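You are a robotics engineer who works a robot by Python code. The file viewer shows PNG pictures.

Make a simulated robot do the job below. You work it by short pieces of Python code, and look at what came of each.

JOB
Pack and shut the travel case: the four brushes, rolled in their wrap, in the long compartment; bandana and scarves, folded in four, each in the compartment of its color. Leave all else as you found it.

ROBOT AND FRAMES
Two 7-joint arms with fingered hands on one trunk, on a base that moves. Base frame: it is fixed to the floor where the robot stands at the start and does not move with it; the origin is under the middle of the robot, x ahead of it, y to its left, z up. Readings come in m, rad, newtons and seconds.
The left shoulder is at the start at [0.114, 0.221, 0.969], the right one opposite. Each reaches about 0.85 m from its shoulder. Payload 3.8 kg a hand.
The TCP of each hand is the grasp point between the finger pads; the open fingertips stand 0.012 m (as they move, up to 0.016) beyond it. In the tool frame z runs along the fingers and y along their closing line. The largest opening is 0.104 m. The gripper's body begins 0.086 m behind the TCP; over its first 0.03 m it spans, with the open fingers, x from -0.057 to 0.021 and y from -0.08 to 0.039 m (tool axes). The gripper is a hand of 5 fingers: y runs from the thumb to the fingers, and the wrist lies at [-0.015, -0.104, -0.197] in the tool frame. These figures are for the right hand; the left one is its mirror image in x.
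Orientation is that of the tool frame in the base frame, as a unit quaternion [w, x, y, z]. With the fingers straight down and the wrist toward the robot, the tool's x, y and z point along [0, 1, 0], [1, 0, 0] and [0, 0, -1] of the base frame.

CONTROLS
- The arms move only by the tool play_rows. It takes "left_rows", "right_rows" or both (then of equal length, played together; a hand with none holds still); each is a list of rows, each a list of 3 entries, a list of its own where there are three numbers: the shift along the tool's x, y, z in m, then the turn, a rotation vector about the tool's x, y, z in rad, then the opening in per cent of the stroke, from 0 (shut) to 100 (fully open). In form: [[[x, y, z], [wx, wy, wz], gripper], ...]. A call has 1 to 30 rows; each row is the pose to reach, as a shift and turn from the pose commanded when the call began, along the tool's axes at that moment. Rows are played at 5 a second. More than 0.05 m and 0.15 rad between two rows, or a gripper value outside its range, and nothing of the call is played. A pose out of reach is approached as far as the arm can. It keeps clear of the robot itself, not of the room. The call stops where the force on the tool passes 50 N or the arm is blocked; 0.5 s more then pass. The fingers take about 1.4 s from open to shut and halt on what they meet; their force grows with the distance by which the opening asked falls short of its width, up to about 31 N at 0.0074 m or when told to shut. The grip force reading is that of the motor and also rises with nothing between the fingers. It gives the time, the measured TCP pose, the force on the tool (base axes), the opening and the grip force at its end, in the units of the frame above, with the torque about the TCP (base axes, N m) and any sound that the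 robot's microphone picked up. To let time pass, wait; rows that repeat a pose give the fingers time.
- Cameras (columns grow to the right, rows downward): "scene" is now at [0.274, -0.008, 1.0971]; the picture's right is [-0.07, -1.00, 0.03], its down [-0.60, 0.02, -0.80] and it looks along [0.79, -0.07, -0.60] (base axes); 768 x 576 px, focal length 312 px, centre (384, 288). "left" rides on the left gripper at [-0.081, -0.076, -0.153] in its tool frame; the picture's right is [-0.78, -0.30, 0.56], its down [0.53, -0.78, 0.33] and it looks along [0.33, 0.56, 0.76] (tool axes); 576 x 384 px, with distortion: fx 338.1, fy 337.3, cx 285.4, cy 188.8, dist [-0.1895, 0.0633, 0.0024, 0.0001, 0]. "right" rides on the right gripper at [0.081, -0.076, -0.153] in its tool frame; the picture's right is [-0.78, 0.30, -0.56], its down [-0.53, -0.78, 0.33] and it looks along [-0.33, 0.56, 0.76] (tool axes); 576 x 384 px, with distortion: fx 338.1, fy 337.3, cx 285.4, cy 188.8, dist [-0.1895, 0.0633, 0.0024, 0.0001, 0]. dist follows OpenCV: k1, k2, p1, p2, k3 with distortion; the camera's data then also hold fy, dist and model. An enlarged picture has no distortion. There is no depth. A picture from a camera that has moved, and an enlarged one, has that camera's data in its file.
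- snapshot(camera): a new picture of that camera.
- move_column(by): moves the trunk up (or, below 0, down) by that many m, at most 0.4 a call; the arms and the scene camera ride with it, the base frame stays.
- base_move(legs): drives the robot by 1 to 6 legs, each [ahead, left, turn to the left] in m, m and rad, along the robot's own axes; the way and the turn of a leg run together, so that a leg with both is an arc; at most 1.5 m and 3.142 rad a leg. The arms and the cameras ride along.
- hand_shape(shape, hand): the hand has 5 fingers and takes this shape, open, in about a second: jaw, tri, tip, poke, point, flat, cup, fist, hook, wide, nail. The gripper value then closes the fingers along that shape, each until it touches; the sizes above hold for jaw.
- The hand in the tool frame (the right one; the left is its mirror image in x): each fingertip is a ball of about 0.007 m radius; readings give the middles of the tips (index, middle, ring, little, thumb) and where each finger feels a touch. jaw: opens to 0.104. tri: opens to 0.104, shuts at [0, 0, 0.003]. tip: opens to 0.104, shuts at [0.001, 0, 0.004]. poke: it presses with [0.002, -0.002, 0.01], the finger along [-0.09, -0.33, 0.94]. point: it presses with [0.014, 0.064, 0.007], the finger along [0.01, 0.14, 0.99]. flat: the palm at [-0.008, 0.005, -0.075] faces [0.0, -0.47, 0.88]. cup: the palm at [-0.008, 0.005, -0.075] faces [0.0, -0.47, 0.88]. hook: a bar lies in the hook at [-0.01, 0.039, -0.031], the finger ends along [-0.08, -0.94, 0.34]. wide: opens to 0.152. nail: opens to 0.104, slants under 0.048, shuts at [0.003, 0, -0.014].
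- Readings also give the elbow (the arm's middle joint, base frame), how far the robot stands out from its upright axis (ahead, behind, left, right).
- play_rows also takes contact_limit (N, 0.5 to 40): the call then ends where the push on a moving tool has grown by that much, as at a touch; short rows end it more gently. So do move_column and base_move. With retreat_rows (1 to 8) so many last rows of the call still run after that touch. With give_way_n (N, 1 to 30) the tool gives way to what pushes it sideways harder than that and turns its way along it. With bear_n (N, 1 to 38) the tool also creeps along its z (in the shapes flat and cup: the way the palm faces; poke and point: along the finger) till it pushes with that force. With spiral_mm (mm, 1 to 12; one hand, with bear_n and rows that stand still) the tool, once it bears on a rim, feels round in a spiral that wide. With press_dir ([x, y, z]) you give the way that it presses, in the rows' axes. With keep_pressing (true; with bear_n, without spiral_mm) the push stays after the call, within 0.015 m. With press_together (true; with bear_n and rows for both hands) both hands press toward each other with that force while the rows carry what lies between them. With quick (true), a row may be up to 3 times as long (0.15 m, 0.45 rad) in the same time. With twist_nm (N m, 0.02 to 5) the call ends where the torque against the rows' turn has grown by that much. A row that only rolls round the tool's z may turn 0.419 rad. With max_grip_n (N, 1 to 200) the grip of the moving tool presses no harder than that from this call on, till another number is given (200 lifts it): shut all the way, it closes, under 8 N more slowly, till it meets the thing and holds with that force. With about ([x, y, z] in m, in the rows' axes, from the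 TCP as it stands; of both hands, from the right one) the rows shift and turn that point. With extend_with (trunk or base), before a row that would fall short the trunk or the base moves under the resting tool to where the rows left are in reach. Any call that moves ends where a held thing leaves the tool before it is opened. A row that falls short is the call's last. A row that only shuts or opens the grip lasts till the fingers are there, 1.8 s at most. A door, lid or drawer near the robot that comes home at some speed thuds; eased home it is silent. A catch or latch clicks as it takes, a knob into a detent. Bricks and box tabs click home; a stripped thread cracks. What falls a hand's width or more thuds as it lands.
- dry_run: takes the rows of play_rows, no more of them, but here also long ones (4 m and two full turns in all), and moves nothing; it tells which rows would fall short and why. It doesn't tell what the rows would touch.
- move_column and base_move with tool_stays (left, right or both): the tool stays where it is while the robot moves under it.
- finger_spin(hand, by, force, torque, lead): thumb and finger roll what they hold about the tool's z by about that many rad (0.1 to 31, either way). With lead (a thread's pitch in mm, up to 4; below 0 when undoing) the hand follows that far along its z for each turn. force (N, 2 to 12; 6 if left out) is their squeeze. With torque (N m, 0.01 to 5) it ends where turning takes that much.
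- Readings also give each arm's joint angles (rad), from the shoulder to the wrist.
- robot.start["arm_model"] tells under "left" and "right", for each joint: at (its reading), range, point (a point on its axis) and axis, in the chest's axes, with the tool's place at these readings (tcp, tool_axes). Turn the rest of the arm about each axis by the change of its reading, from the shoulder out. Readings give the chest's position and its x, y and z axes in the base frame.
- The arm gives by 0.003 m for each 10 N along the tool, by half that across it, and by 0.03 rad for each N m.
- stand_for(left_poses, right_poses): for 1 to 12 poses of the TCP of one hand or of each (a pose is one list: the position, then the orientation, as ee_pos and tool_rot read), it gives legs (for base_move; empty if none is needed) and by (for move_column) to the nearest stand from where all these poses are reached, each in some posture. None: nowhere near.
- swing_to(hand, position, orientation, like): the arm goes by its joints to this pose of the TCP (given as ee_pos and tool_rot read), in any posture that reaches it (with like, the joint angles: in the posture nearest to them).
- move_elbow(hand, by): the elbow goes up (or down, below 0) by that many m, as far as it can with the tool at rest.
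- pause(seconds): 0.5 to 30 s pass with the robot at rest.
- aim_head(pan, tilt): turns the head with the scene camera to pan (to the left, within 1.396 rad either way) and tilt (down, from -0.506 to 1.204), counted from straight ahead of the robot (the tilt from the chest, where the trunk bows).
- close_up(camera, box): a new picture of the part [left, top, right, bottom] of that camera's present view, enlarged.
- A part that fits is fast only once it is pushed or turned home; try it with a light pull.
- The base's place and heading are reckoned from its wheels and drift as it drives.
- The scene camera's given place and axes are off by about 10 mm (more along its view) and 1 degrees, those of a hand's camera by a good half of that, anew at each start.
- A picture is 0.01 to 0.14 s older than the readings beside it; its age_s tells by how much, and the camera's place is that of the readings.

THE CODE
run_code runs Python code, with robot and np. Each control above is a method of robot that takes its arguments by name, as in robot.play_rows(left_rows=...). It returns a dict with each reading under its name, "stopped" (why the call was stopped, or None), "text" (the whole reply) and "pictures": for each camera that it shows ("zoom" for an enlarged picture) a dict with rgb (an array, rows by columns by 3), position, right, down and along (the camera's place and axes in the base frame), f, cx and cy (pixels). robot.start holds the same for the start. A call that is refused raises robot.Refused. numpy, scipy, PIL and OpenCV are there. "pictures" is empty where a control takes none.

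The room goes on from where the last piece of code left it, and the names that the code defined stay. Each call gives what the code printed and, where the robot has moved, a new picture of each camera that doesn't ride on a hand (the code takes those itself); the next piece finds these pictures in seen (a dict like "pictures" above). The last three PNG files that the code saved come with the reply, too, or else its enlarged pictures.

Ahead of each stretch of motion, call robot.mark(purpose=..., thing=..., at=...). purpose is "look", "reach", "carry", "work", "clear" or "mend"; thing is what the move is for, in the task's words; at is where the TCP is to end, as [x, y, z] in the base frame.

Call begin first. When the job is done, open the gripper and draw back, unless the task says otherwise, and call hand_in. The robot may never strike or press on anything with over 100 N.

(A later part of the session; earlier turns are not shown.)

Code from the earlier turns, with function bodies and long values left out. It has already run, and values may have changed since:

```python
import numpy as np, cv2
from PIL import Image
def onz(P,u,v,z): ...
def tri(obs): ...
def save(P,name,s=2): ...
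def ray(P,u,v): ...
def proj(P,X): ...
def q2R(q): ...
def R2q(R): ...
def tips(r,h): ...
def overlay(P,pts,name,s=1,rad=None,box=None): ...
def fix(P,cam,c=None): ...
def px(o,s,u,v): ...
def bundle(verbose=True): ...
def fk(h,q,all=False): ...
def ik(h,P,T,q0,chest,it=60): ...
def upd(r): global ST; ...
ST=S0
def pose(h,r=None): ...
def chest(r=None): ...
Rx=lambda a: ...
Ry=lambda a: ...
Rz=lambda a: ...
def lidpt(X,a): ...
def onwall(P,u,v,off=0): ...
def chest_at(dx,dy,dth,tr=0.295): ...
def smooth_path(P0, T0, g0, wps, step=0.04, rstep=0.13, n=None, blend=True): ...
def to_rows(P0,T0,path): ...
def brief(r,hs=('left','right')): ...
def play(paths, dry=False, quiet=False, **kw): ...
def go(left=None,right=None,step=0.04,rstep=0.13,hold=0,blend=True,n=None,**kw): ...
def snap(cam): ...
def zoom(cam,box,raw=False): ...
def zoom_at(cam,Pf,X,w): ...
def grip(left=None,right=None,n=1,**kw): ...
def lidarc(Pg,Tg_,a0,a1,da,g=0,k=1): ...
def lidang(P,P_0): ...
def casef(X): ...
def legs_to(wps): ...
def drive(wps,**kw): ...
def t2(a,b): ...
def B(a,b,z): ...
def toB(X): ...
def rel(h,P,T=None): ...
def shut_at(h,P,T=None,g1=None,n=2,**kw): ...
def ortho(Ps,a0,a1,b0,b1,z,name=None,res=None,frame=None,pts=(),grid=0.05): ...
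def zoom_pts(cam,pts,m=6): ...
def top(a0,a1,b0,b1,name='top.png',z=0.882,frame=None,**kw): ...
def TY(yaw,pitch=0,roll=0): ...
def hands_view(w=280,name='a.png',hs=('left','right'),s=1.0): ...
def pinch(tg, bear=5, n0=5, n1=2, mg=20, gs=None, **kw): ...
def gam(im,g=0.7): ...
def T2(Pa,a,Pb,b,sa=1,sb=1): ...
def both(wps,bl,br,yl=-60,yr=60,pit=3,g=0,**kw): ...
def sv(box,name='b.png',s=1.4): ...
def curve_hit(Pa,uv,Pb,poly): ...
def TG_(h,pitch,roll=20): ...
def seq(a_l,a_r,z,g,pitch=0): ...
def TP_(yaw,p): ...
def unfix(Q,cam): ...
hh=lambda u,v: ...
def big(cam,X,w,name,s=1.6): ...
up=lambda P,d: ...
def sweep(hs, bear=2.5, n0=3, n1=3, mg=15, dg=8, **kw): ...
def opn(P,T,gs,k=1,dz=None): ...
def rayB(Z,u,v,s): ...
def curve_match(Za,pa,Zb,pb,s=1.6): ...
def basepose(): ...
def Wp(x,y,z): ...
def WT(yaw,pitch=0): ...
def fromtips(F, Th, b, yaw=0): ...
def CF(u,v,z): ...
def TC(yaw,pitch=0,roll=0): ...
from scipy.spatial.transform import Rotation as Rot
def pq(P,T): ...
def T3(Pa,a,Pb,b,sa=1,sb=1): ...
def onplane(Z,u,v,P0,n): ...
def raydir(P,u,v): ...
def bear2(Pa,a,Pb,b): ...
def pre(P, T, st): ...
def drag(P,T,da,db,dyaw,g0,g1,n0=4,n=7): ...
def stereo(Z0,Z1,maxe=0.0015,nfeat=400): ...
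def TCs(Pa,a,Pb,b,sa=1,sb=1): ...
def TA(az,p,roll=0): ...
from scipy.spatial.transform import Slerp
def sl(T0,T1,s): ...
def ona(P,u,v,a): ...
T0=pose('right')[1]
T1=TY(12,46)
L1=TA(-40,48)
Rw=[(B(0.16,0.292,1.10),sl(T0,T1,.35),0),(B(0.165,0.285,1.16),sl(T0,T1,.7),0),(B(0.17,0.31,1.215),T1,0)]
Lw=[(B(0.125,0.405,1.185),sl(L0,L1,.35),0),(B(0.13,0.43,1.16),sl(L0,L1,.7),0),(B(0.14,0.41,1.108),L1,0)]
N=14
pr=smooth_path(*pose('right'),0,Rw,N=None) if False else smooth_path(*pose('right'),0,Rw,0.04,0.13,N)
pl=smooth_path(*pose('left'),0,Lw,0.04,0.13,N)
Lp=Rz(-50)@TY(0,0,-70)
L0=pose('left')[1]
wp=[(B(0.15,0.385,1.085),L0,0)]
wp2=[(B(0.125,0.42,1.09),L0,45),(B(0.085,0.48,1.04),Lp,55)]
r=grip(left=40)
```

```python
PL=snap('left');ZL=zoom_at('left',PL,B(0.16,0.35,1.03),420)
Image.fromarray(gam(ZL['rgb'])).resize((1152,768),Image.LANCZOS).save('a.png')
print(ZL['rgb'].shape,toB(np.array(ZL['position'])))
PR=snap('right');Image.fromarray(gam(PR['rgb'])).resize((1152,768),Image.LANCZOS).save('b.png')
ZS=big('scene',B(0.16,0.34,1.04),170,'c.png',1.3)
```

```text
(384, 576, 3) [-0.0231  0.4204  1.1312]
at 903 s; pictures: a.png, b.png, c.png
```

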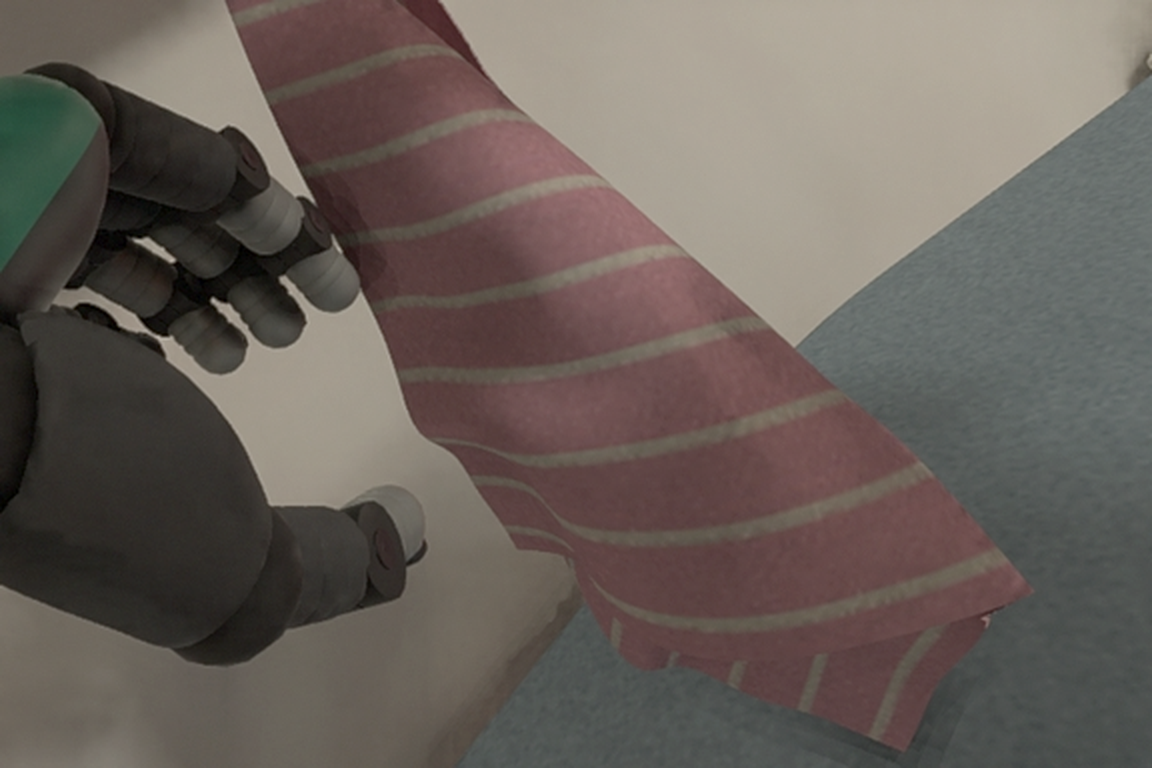

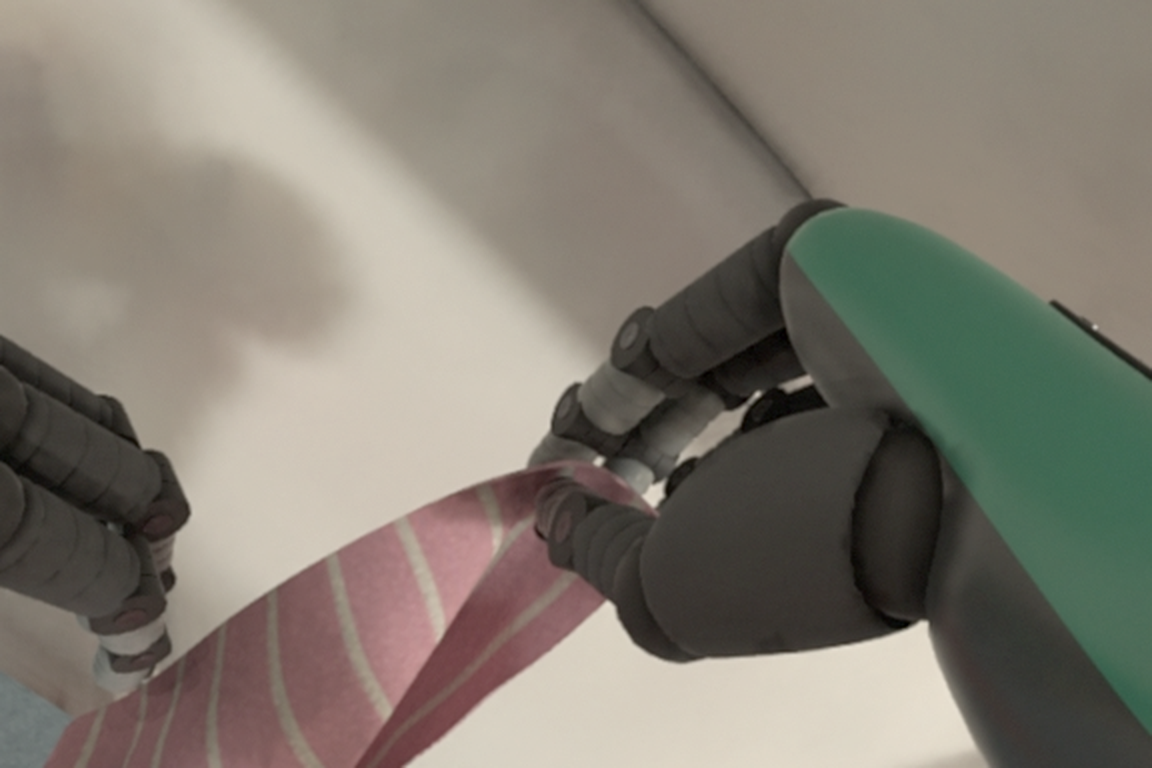

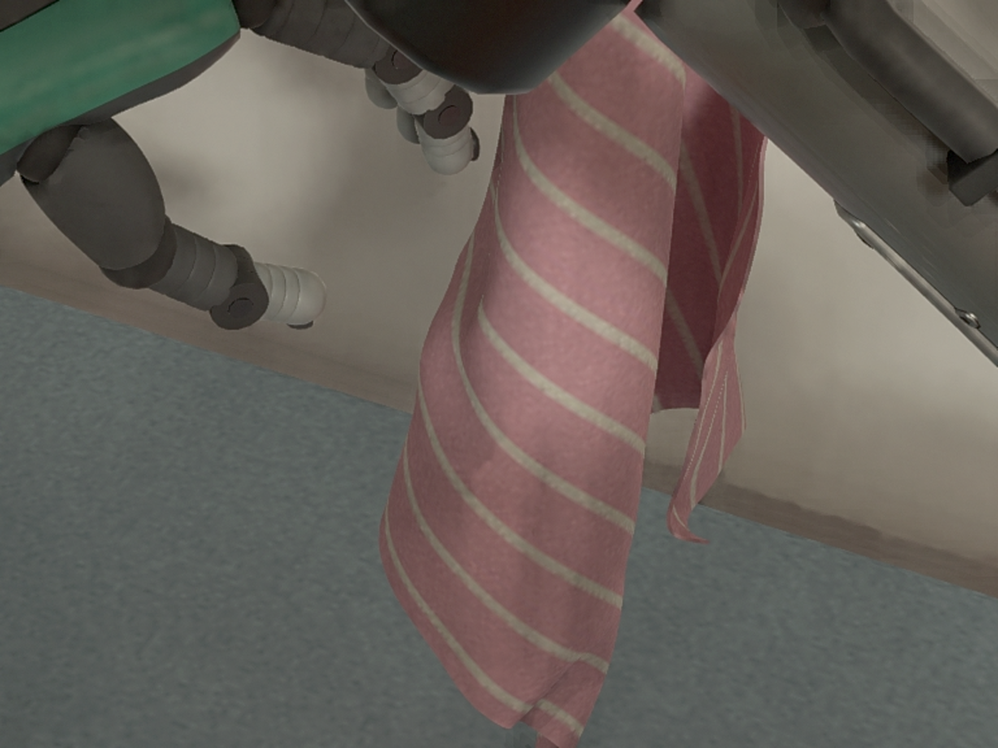

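```python
for z in (1.03,1.01,0.99,0.97): 
    X=onz(ZL,515/2,548/2,z);print(z,toB(X),round(float(np.linalg.norm(X-pose('right')[0])),3))
Lp=Rz(-30)@TY(0,0,-70)
Rw=[(B(0.16,0.305,1.235),TA(42,52),0),(B(0.12,0.30,1.24),TA(78,58),0)]
Lw=[(B(0.15,0.43,1.085),sl(pose('left')[1],Lp,.3),50),(B(0.18,0.425,1.05),Lp,60)]
r=go(left=Lw,right=Rw,dry=True)
```

```text
1.03 [0.152 0.369 1.03 ] 0.193
1.01 [0.1866 0.3588 1.01  ] 0.21
0.99 [0.2212 0.3487 0.99  ] 0.232
0.97 [0.2558 0.3385 0.97  ] 0.259
left hand would fall short: row 12 (row 12: the arm is stretched; short by 0.006 m and 0.105 rad; the last pose is in reach with the trunk moved by -0.05 m; with extend_with the robot looks for a place from which the rows are in reach)
left fingertips at the last pose, as now bent (base frame): [[0.807, 1.09, 1.054], [0.81, 1.095, 1.038], [0.813, 1.103, 1.024], [0.822, 1.117, 1.014], [0.757, 1.116, 1.048]]
right fingertips at the last pose, as now bent (base frame): [[0.729, 0.985, 1.246], [0.746, 0.981, 1.246], [0.762, 0.976, 1.244], [0.777, 0.964, 1.253], [0.734, 0.976, 1.24]]
at 903 s; pictures: scene
```

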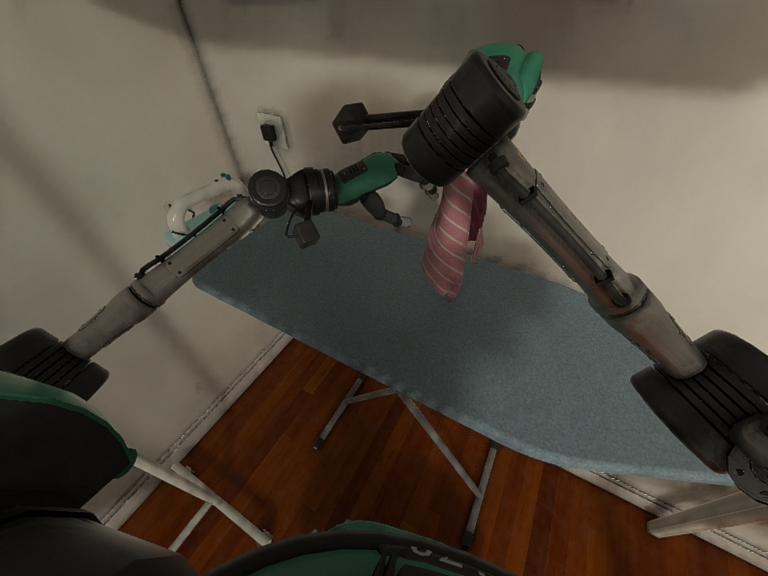

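```python
Lp=Rz(-18)@TY(0,0,-70)
Rw=[(B(0.16,0.305,1.235),TA(45,52),0),(B(0.115,0.30,1.24),TA(85,58),0)]
Lw=[(B(0.14,0.435,1.085),sl(pose('left')[1],Lp,.35),50),(B(0.125,0.445,1.055),Lp,60)]
r=go(left=Lw,right=Rw,dry=True)
if 'every row' in r['text']:
    robot.mark(purpose='reach',thing='pink scarf',at=[float(v) for v in B(0.125,0.445,1.055)])
    r=go(left=Lw,right=Rw,rstep=0.11)
    ZS=big('scene',B(0.12,0.34,1.05),240,'a.png',1.3)
    PL=snap('left');ZL=zoom_at('left',PL,B(0.10,0.35,1.03),420)
    Image.fromarray(gam(ZL['rgb'])).resize((1152,768),Image.LANCZOS).save('b.png')
```

```text
every row is in reach
left fingertips at the last pose, as now bent (base frame): [[0.754, 1.11, 1.059], [0.755, 1.115, 1.043], [0.757, 1.124, 1.029], [0.763, 1.14, 1.019], [0.699, 1.126, 1.053]]
right fingertips at the last pose, as now bent (base frame): [[0.723, 0.984, 1.246], [0.74, 0.981, 1.246], [0.757, 0.979, 1.244], [0.773, 0.969, 1.253], [0.729, 0.975, 1.24]]
t 906.3 stopped: None 
  left [0.7272, 1.1215, 1.056] F [-0.3, 0.7, -0.2] w 0.0624 gf 0.1 q [0.972, 0.693, -0.682, 1.108, 2.211, -1.384, -0.049] el [0.353, 1.2332, 1.0882] []
  right [0.7294, 0.9754, 1.2417] F [-1.1, 0.1, 0.2] w 0.0032 gf 17.5 q [0.937, 0.721, -0.606, 1.988, 1.775, -0.565, -0.464] el [0.6413, 0.4929, 1.0869] []
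  NOTE: left joints allow a turn about the tool's z of: [0.698, -1.92] | right joints allow a turn about the tool's z of: [0.0, -2.793]
at 909 s; pictures: scene, a.png, b.png
```

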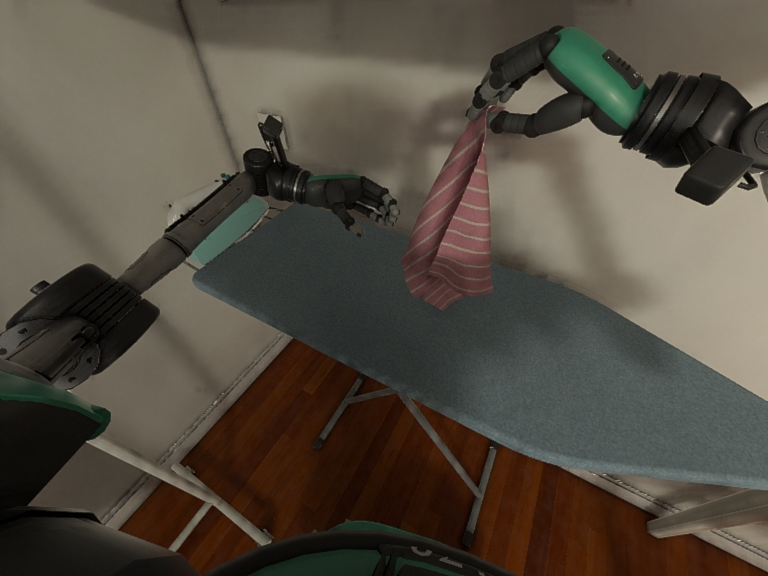

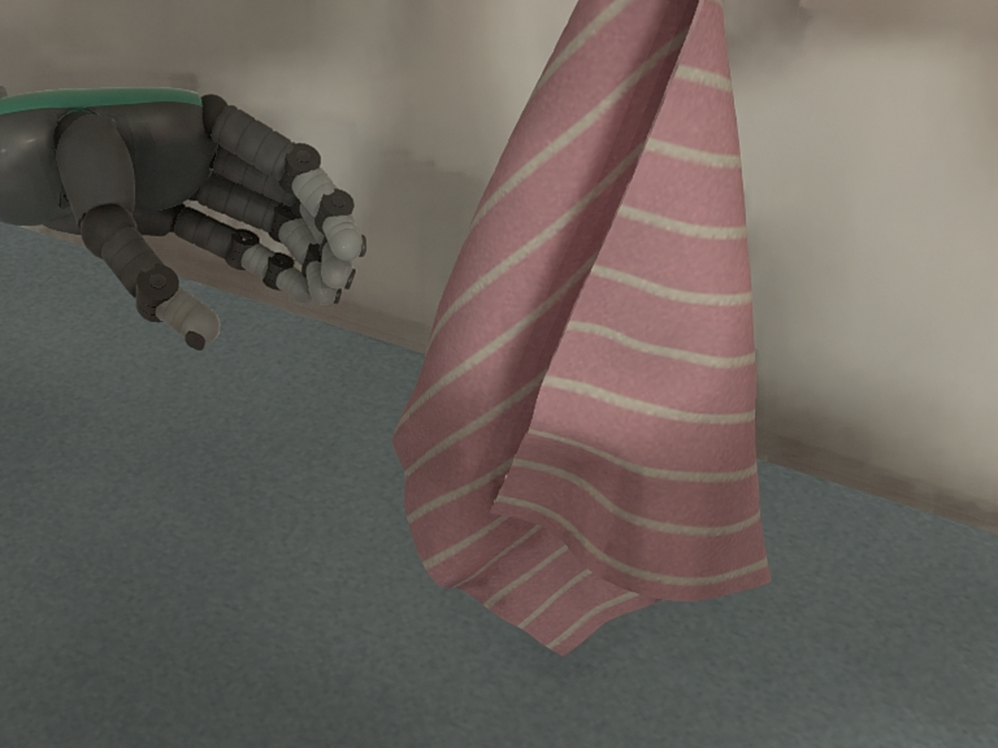

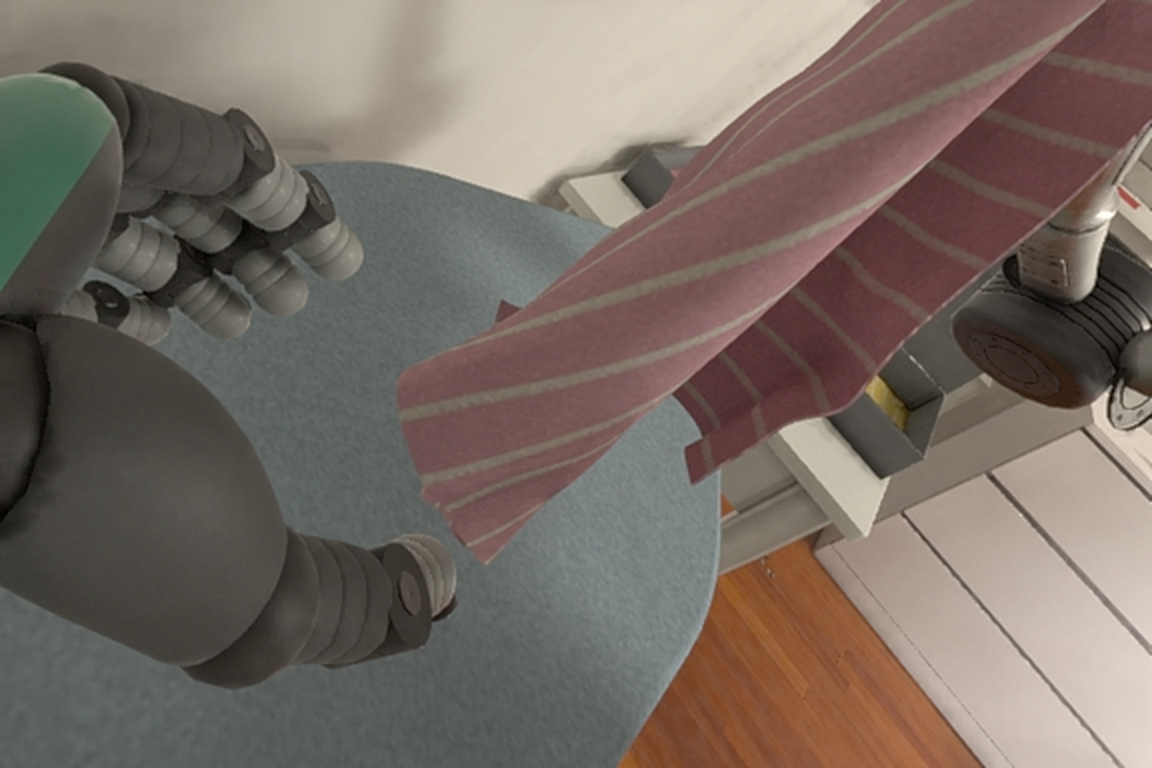

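```python
A=[(495,512),(499,497),(515,461),(530,431),(545,381),(568,325),(393,436),(563,656)]
Bp=[(692,484),(712,472),(762,437),(825,412),(873,367),(922,320),(398,380),(487,563)]
for a,b in zip(A,Bp): print(a,T2(ZS,a,ZL,b,1.3,2))
# own fingertips for the cameras' offset
print('index',T2(ZS,(346,243),ZL,(335,252),1.3,2),'thumb',T2(ZS,(200,325),ZL,(425,570),1.3,2))
print([toB(t) for t in tips(ST,'left')])
print(toB(np.array(ZS['position'])),toB(np.array(ZL['position'])))
```

```text
(495, 512) (array([0.0594, 0.313 , 1.041 ]), [array([-0.1,  0.1]), array([ 0. , -0.1])])
(499, 497) (array([0.0593, 0.3121, 1.0488]), [array([ 0.2, -0.2]), array([-0. ,  0.2])])
(515, 461) (array([0.06  , 0.308 , 1.0674]), [array([ 1.2, -1.4]), array([-0.2,  1.3])])
(530, 431) (array([0.0564, 0.3029, 1.0857]), [array([ 2. , -2.4]), array([-0.3,  2.1])])
(545, 381) (array([0.0602, 0.3015, 1.1045]), [array([ 2.5, -3.5]), array([-0.6,  2.9])])
(568, 325) (array([0.0646, 0.2989, 1.1232]), [array([ 1.3, -2.2]), array([-0.4,  1.6])])
(393, 436) (array([0.1276, 0.3807, 1.0074]), [array([ 12.9, -14.6]), array([-2.6, 16.6])])
(563, 656) (array([0.0801, 0.2938, 0.9403]), [array([-20.6,  15.1]), array([  2.7, -16.7])])
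index (array([0.1568, 0.428 , 1.0619]), [array([ 1.5, -2.2]), array([-0.6,  2.7])]) thumb (array([0.084 , 0.4522, 1.0567]), [array([ 2.2, -1.7]), array([-0.5,  3.8])])
[array([0.1572, 0.429 , 1.0605]), array([0.1602, 0.4342, 1.0445]), array([0.1619, 0.443 , 1.0306]), array([0.1704, 0.4582, 1.0209]), array([0.0849, 0.4557, 1.0547])]
[-0.2564  0.1974  1.3568] [0.0882 0.5717 1.183 ]
at 909 s; pictures: none, as the robot has not moved
```

```python
X1=B(0.07,0.305,1.055)
ZS2=big('scene',X1,90,'a.png',1.3)
PL=snap('left');ZL2=zoom_at('left',PL,X1,130)
Image.fromarray(gam(ZL2['rgb'])).resize((1152,768),Image.LANCZOS).save('b.png')
```

```text
at 911 s; pictures: a.png, b.png
```

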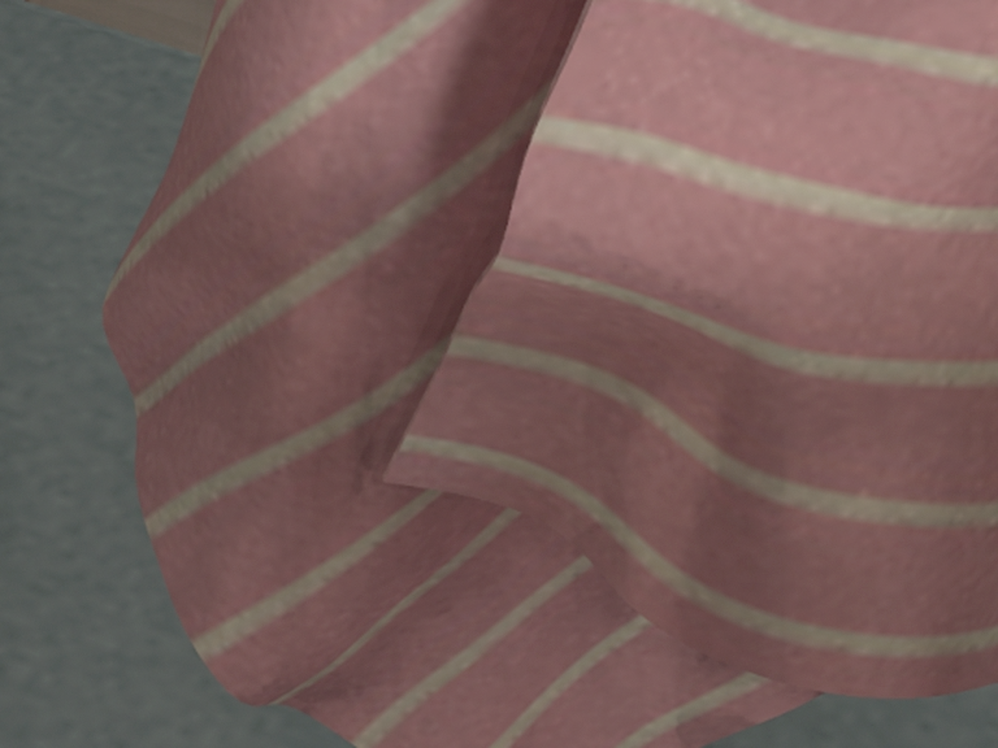

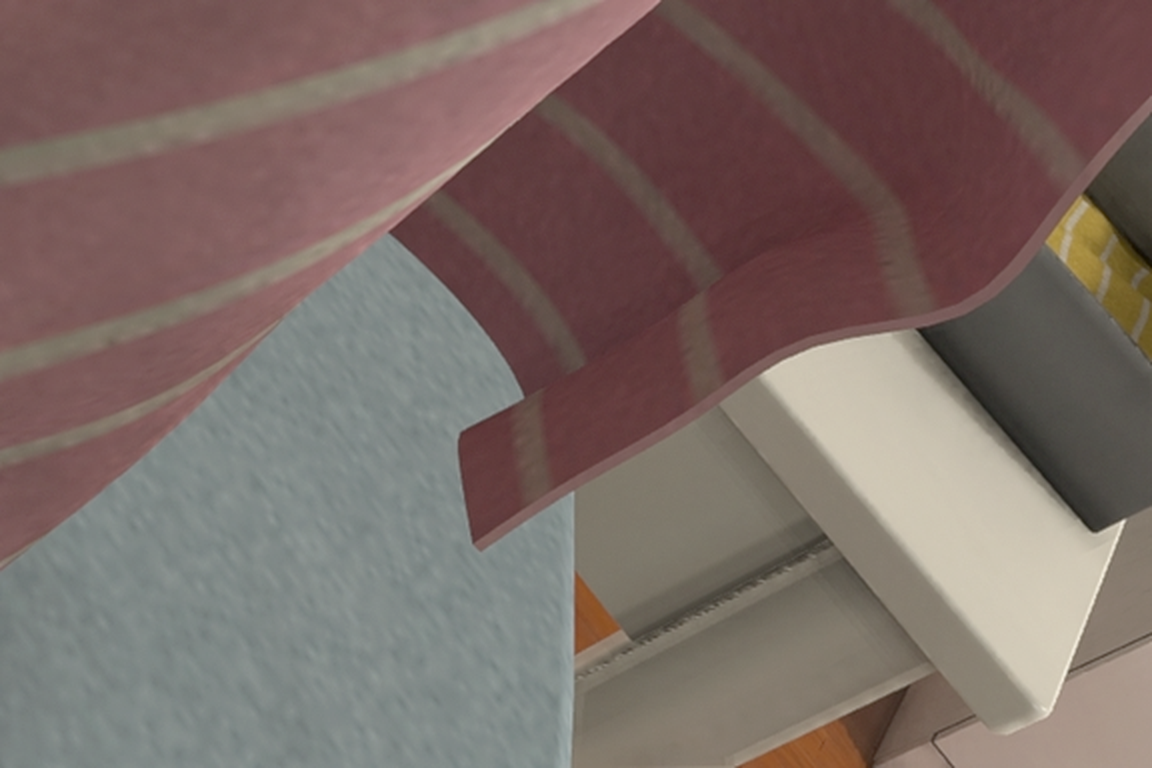

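```python
Tg=Rz(8)@TY(0,0,-75);Pg=B(0.060,0.296,1.062)
Lw=[(pre(Pg,Tg,0.085),Tg,45),(pre(Pg,Tg,0.04),Tg,34)]
print(toB(pre(Pg,Tg,0.04)))
r=go(left=Lw+[(Pg,Tg,34)],dry=True)
if 'every row' in r['text']:
    robot.mark(purpose='reach',thing='pink scarf',at=[float(v) for v in Pg])
    r=go(left=Lw,step=0.03)
    ZS2=big('scene',X1,130,'a.png',1.3)
    PL=snap('left');ZL2=zoom_at('left',PL,B(0.06,0.315,1.06),240)
    Image.fromarray(gam(ZL2['rgb'])).resize((1152,768),Image.LANCZOS).save('b.png')
```

```text
Traceback (most recent call last):
  File "code301", line 2, in <module>
    Lw=[(pre(Pg,Tg,0.085),Tg,45),(pre(Pg,Tg,0.04),Tg,34)]
         ~~~^^^^^^^^^^^^^
  File "code167", line 4, in pre
    o,R=basepose();R2=Rz(st[2]);o2=np.array([st[0],st[1],0]);return o+R@R2.T@(P-o2),R@R2.T@T
                         ~~^^^
TypeError: 'float' object is not subscriptable
at 911 s; pictures: none, as the robot has not moved
```

```python
back=lambda P,T,d:P-d*T[:,2]
Lw=[(back(Pg,Tg,0.085),Tg,45),(back(Pg,Tg,0.04),Tg,34)]
print(toB(back(Pg,Tg,0.04)))
r=go(left=Lw+[(Pg,Tg,34)],dry=True)
if 'every row' in r['text']:
    robot.mark(purpose='reach',thing='pink scarf',at=[float(v) for v in Pg])
    r=go(left=Lw,step=0.03)
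    ZS2=big('scene',X1,130,'a.png',1.3)
    PL=snap('left');ZL2=zoom_at('left',PL,B(0.06,0.315,1.06),240)
    Image.fromarray(gam(ZL2['rgb'])).resize((1152,768),Image.LANCZOS).save('b.png')
```

```text
[0.0546 0.3343 1.0724]
every row is in reach
left fingertips at the last pose, as now bent (base frame): [[0.715, 0.97, 1.065], [0.714, 0.974, 1.048], [0.713, 0.982, 1.034], [0.712, 0.998, 1.023], [0.64, 0.955, 1.059]]
t 913.0 stopped: None 
  left [0.6694, 1.0025, 1.0708] F [-0.1, 0.3, 0.1] w 0.0355 gf 0.0 q [0.543, 1.159, -0.695, 2.122, 2.021, -0.384, 0.524] el [0.2109, 1.2699, 1.1092] []
  NOTE: left joints allow a turn about the tool's z of: [3.316, -2.967]
at 916 s; pictures: scene, a.png, b.png
```

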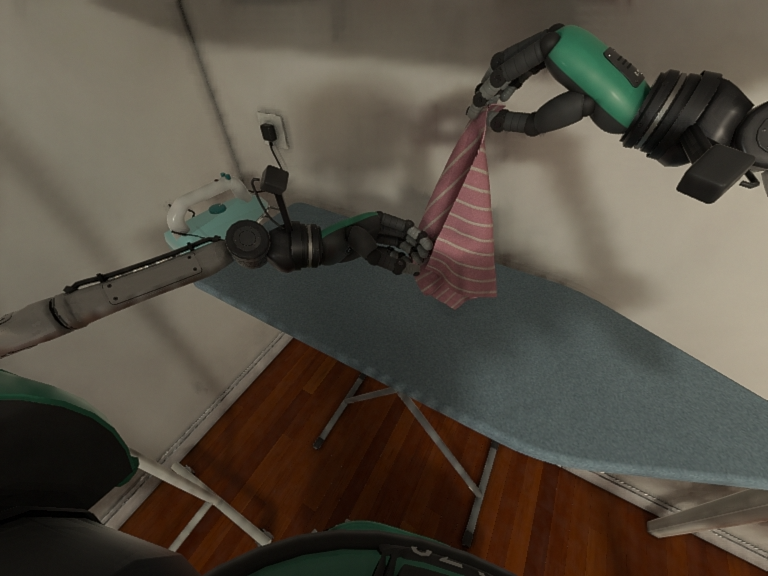

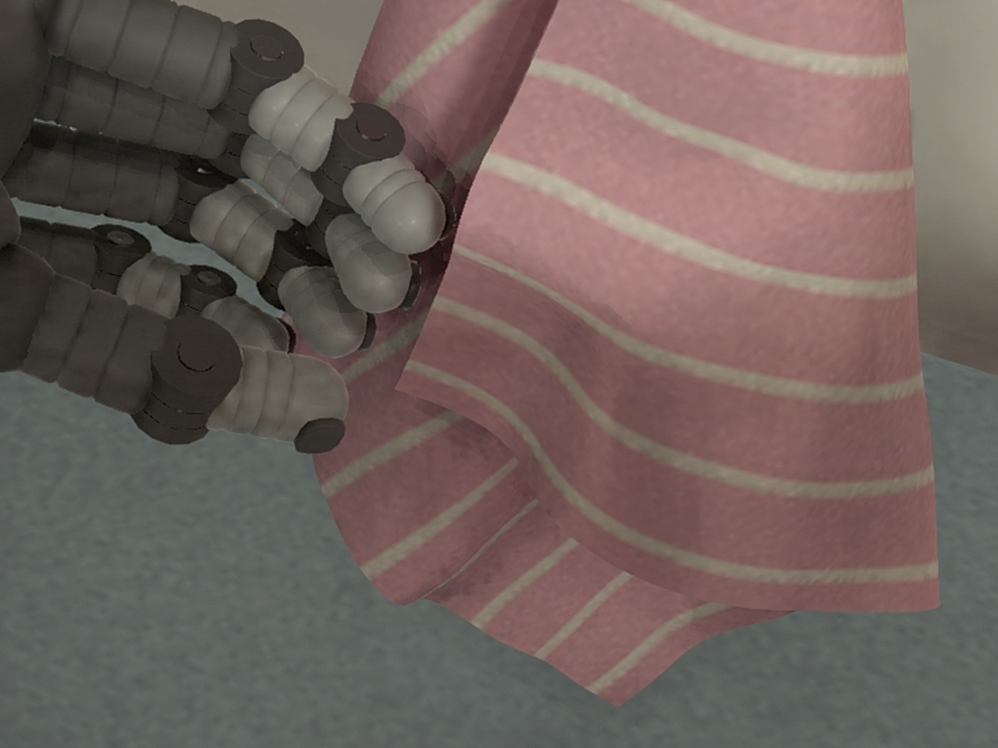

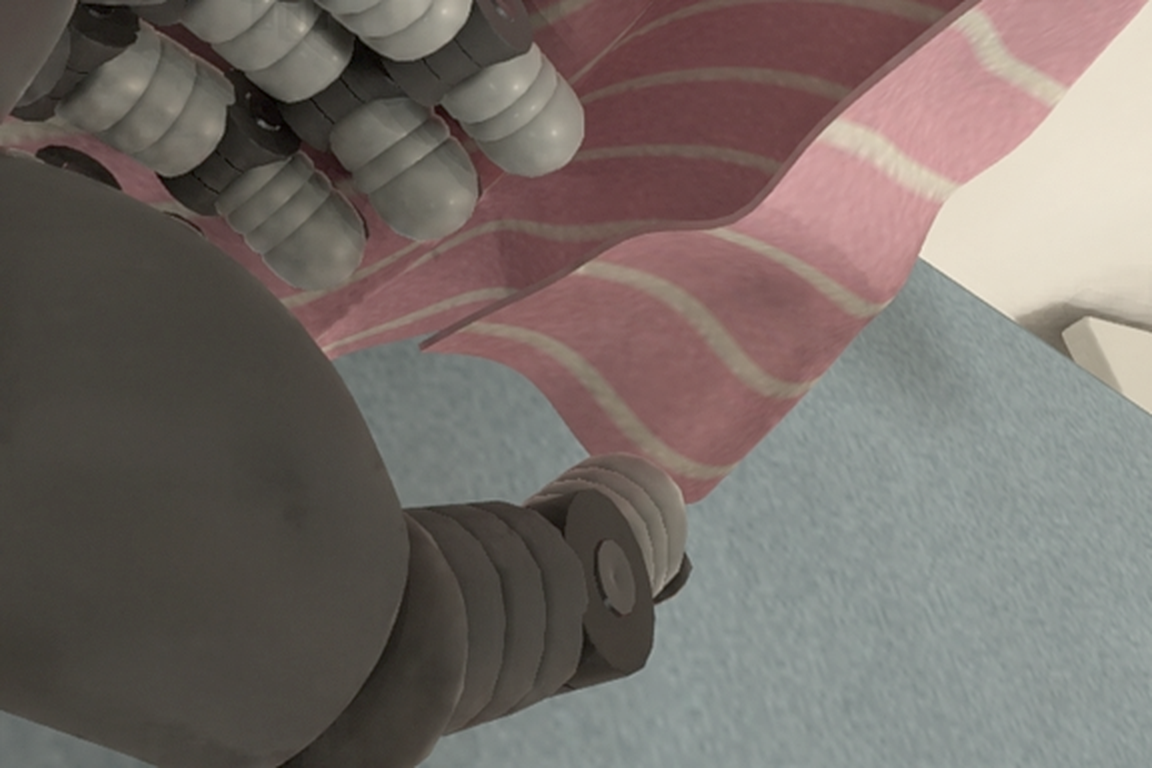

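```python
A=[(396,388),(408,365),(437,301),(455,250),(486,158),(395,210),(310,398)]
Bp=[(422,348),(462,329),(578,268),(712,230),(828,130),(530,120),(620,515)]
for a,b in zip(A,Bp): print(a,T2(ZS2,a,ZL2,b,1.3,2))
print([toB(t) for t in tips(ST,'left')],toB(pose('left')[0]))
```

```text
(396, 388) (array([0.07  , 0.3253, 1.0424]), [array([ 0.7, -1. ]), array([-0.5,  1. ])])
(408, 365) (array([0.0697, 0.3234, 1.0493]), [array([ 0.2, -0.4]), array([-0.2,  0.4])])
(437, 301) (array([0.0686, 0.3186, 1.0684]), [array([ 0.8, -1.3]), array([-0.6,  1.3])])
(455, 250) (array([0.0629, 0.314 , 1.0872]), [array([ 2.2, -4.5]), array([-1.8,  4.3])])
(486, 158) (array([0.0655, 0.3117, 1.1065]), [array([ 1.8, -4.4]), array([-1.7,  4.1])])
(395, 210) (array([0.0793, 0.3326, 1.0788]), [array([ 3.4, -7.4]), array([-3. ,  7.2])])
(310, 398) (array([0.0319, 0.3255, 1.0714]), [array([ 4.5, -6.3]), array([-3.3,  7.6])])
[array([0.0803, 0.3304, 1.0757]), array([0.0803, 0.336 , 1.0585]), array([0.0793, 0.3438, 1.0449]), array([0.0793, 0.359 , 1.0333]), array([0.0315, 0.3257, 1.07  ])] [0.0555 0.3328 1.0708]
at 916 s; pictures: none, as the robot has not moved
```

```python
Pg=B(0.069,0.304,1.062)
r=go(left=[(B(0.064,0.322,1.068),Tg,34),(Pg,Tg,30)],step=0.015)
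r=grip(left=0,max_grip_n=18)
ZS2=big('scene',X1,130,'a.png',1.3)
PL=snap('left');ZL2=zoom_at('left',PL,pose('left')[0],240)
Image.fromarray(gam(ZL2['rgb'])).resize((1152,768),Image.LANCZOS).save('b.png')
```

```text
t 917.4 stopped: None 
  left [0.6856, 0.9767, 1.0605] F [-0.2, 0.1, 0.1] w 0.0296 gf 0.1 q [0.641, 1.089, -0.833, 2.11, 1.822, -0.319, 0.695] el [0.2326, 1.2658, 1.0999] []
  NOTE: left joints allow a turn about the tool's z of: [0.0, 0.0]
t 919.4 stopped: None 
  left [0.6855, 0.9769, 1.0606] F [0.2, 0.7, 0.3] w 0.0 gf 12.8 q [0.641, 1.089, -0.833, 2.112, 1.822, -0.318, 0.695] el [0.2326, 1.2658, 1.0999] []
  NOTE: left joints allow a turn about the tool's z of: [0.0, 0.0]
at 920 s; pictures: scene, a.png, b.png
```

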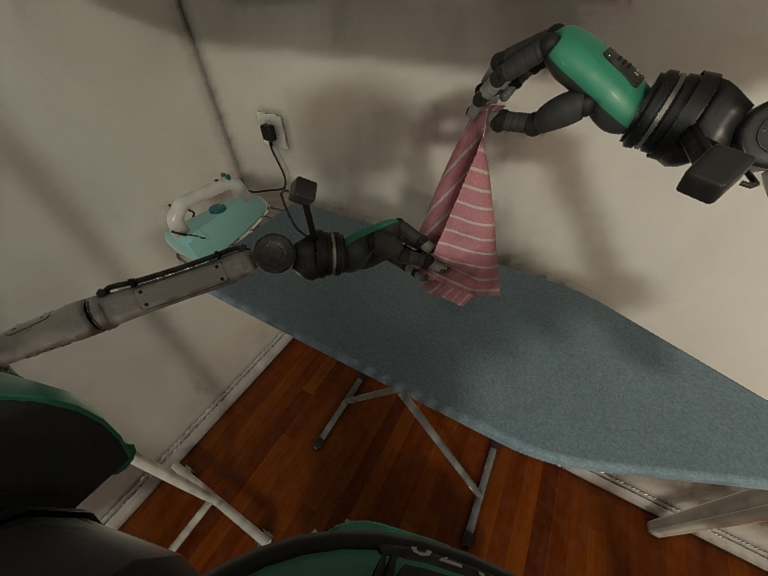

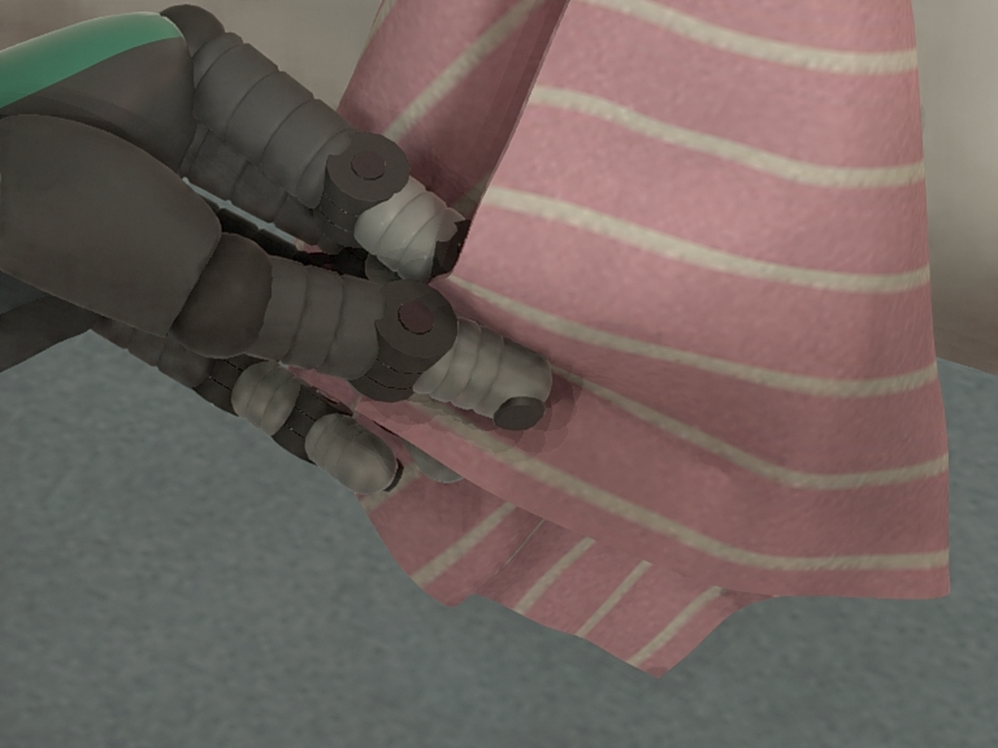

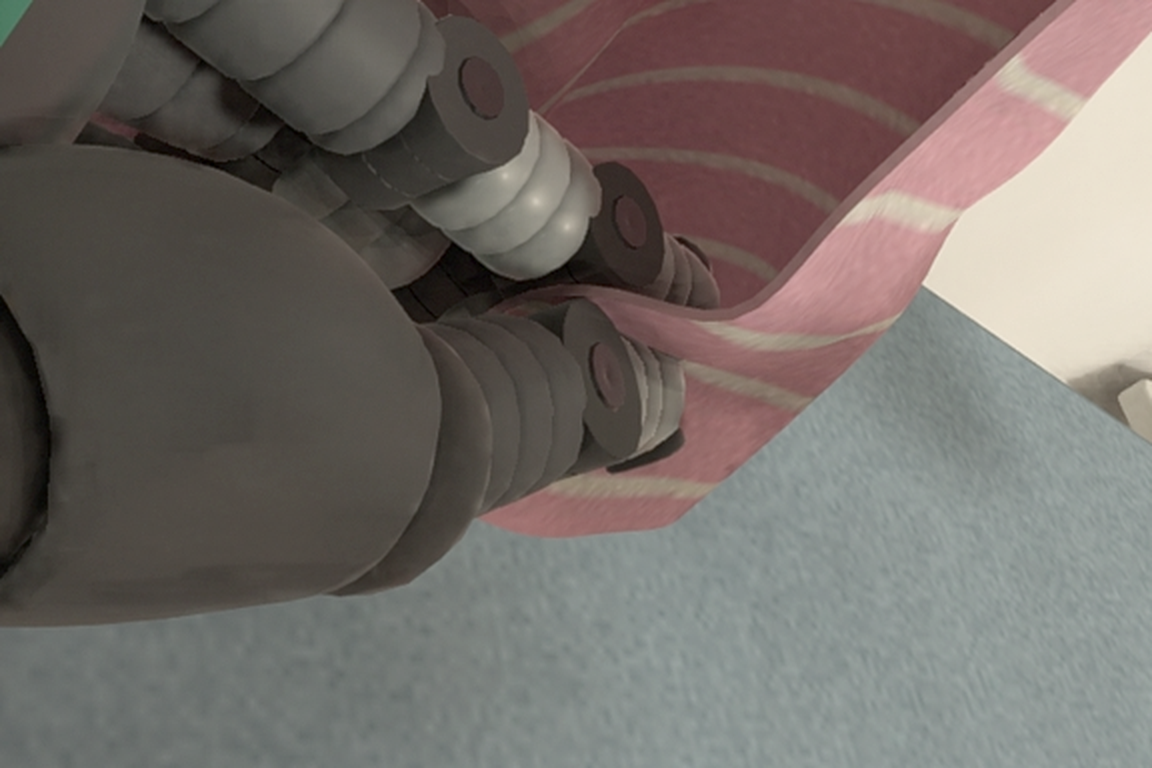

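```python
R0=pose('right')[1];R1=TY(14,32);L0=pose('left')[1];L1=TY(-12,32)
Rw=[(B(0.15,0.28,1.228),sl(R0,R1,.33),0),(B(0.19,0.267,1.19),sl(R0,R1,.67),0),(B(0.222,0.265,1.15),R1,0)]
Lw=[(B(0.10,0.378,1.088),sl(L0,L1,.33),0),(B(0.16,0.434,1.125),sl(L0,L1,.67),0),(B(0.218,0.446,1.15),L1,0)]
def sync(P0,T0,wps,N):
    # equal time per waypoint, eased
    Ps=np.array([P0]+[w[0] for w in wps]);S=Slerp(np.arange(len(Ps)),Rot.from_matrix([T0]+[w[1] for w in wps]))
    from scipy.interpolate import CubicSpline
    cs=CubicSpline(np.arange(len(Ps)),Ps,bc_type='natural');w=np.ones(N);w[0]=w[-1]=.5;u=np.minimum(np.cumsum(w)/w.sum()*len(wps),len(wps))
    return [(cs(x),S(x).as_matrix(),0.) for x in u]
pr=sync(*pose('right'),Rw,16);pl=sync(*pose('left'),Lw,16)
print([round(float(np.linalg.norm(a[0]-b[0])),3) for a,b in zip(pr,pl)])
r=play({'left':pl,'right':pr},dry=True)
if 'every row' in r['text']:
    robot.mark(purpose='work',thing='pink scarf',at=[float(v) for v in B(0.222,0.265,1.15)])
    r=play({'left':pl,'right':pr})
    ZS=big('scene',B(0.22,0.355,1.03),280,'a.png',1.3)
    H=hands_view(380,'b.png',s=1.3)
```

```text
[0.184, 0.181, 0.179, 0.178, 0.178, 0.178, 0.178, 0.178, 0.18, 0.181, 0.182, 0.183, 0.182, 0.182, 0.181, 0.181]
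every row is in reach
left fingertips at the last pose, as now bent (base frame): [[0.825, 1.12, 1.148], [0.827, 1.14, 1.149], [0.823, 1.156, 1.153], [0.82, 1.171, 1.166], [0.82, 1.13, 1.145]]
right fingertips at the last pose, as now bent (base frame): [[0.847, 0.958, 1.15], [0.851, 0.942, 1.152], [0.852, 0.926, 1.154], [0.852, 0.91, 1.168], [0.839, 0.949, 1.149]]
t 924.0 stopped: None 
  left [0.8218, 1.1299, 1.1508] F [-0.5, 0.3, -0.5] w 0.0 gf 18.3 q [1.262, 0.857, -0.963, 1.817, 0.859, -0.841, 0.421] el [0.3402, 1.2629, 1.1575] []
  right [0.8415, 0.9494, 1.1506] F [0.0, -0.4, 0.8] w 0.0029 gf 18.0 q [1.189, 0.391, -0.965, 1.925, 0.089, -1.66, 0.916] el [0.6685, 0.6033, 1.1125] []
  NOTE: left joints allow a turn about the tool's z of: [2.967, -1.745] | right joints allow a turn about the tool's z of: [1.222, -3.84]
at 925 s; pictures: scene, a.png, b.png
```

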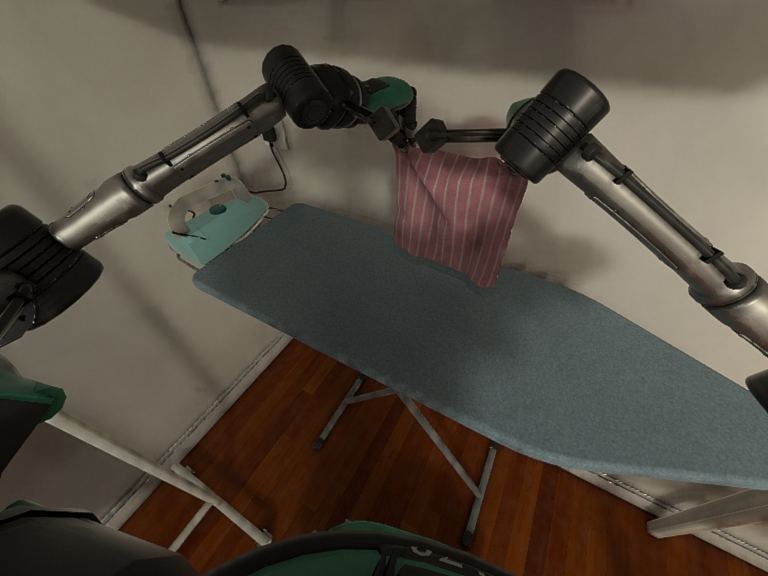

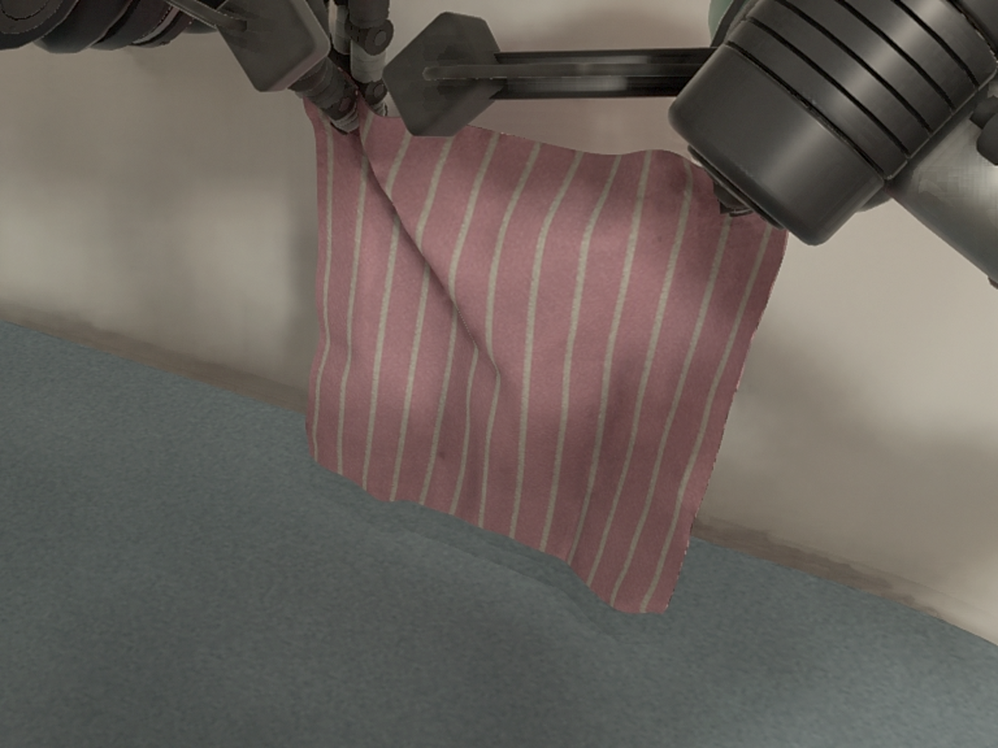

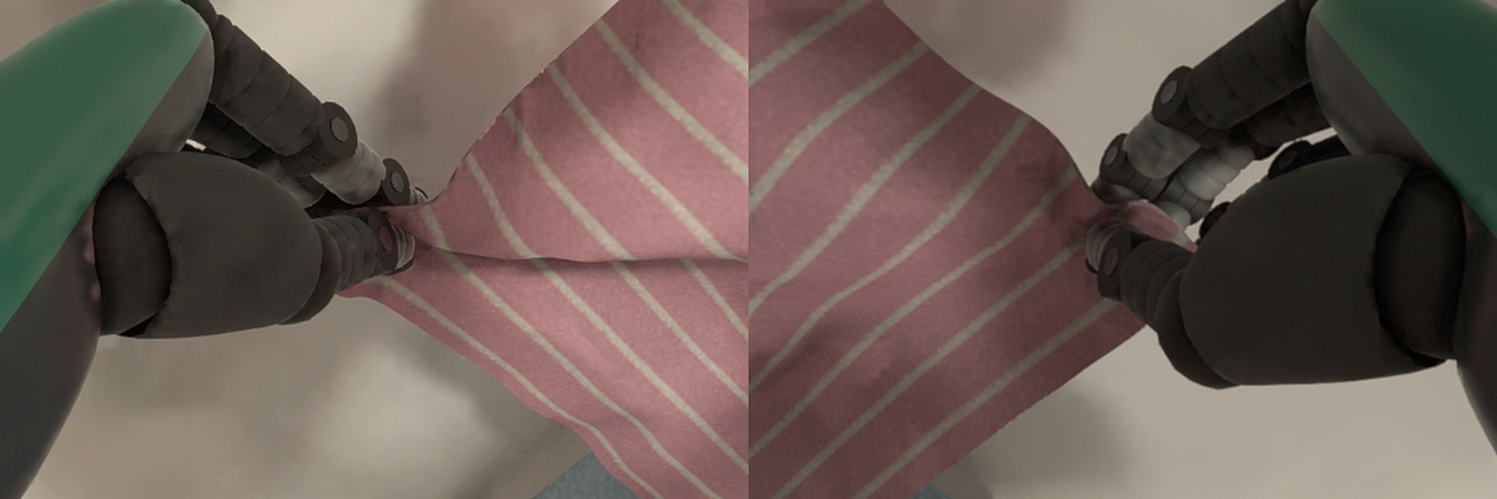

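```python
for nm,p in dict(BL=(310,458),BR=(666,612),Bm=(482,528),Tm=(540,143),TL=(303,100),mL=(324,320),mR=(737,390),s4=(390,500),s10=(568,562)).items():
    print(nm,[ (toB(ona(ZS,p[0]/1.3,p[1]/1.3,a))).round(3) for a in (0.222,0.24)])
ZS3=big('scene',B(0.23,0.355,0.90),150,'a.png',1.3)
```

```text
BL [array([-0.437, -0.161,  0.932]), array([-0.418, -0.152,  0.916])]
BR [array([-0.457, -0.388,  0.913]), array([-0.439, -0.388,  0.897])]
Bm [array([-0.447, -0.276,  0.926]), array([-0.428, -0.272,  0.91 ])]
Tm [array([-0.447, -0.275,  1.15 ]), array([-0.428, -0.271,  1.142])]
TL [array([-0.436, -0.156,  1.146]), array([-0.417, -0.146,  1.138])]
mL [array([-0.437, -0.169,  1.031]), array([-0.419, -0.161,  1.018])]
mR [array([-0.456, -0.386,  1.059]), array([-0.438, -0.386,  1.048])]
s4 [array([-0.442, -0.216,  0.922]), array([-0.423, -0.21 ,  0.906])]
s10 [array([-0.451, -0.329,  0.924]), array([-0.433, -0.327,  0.907])]
at 925 s; pictures: a.png
```

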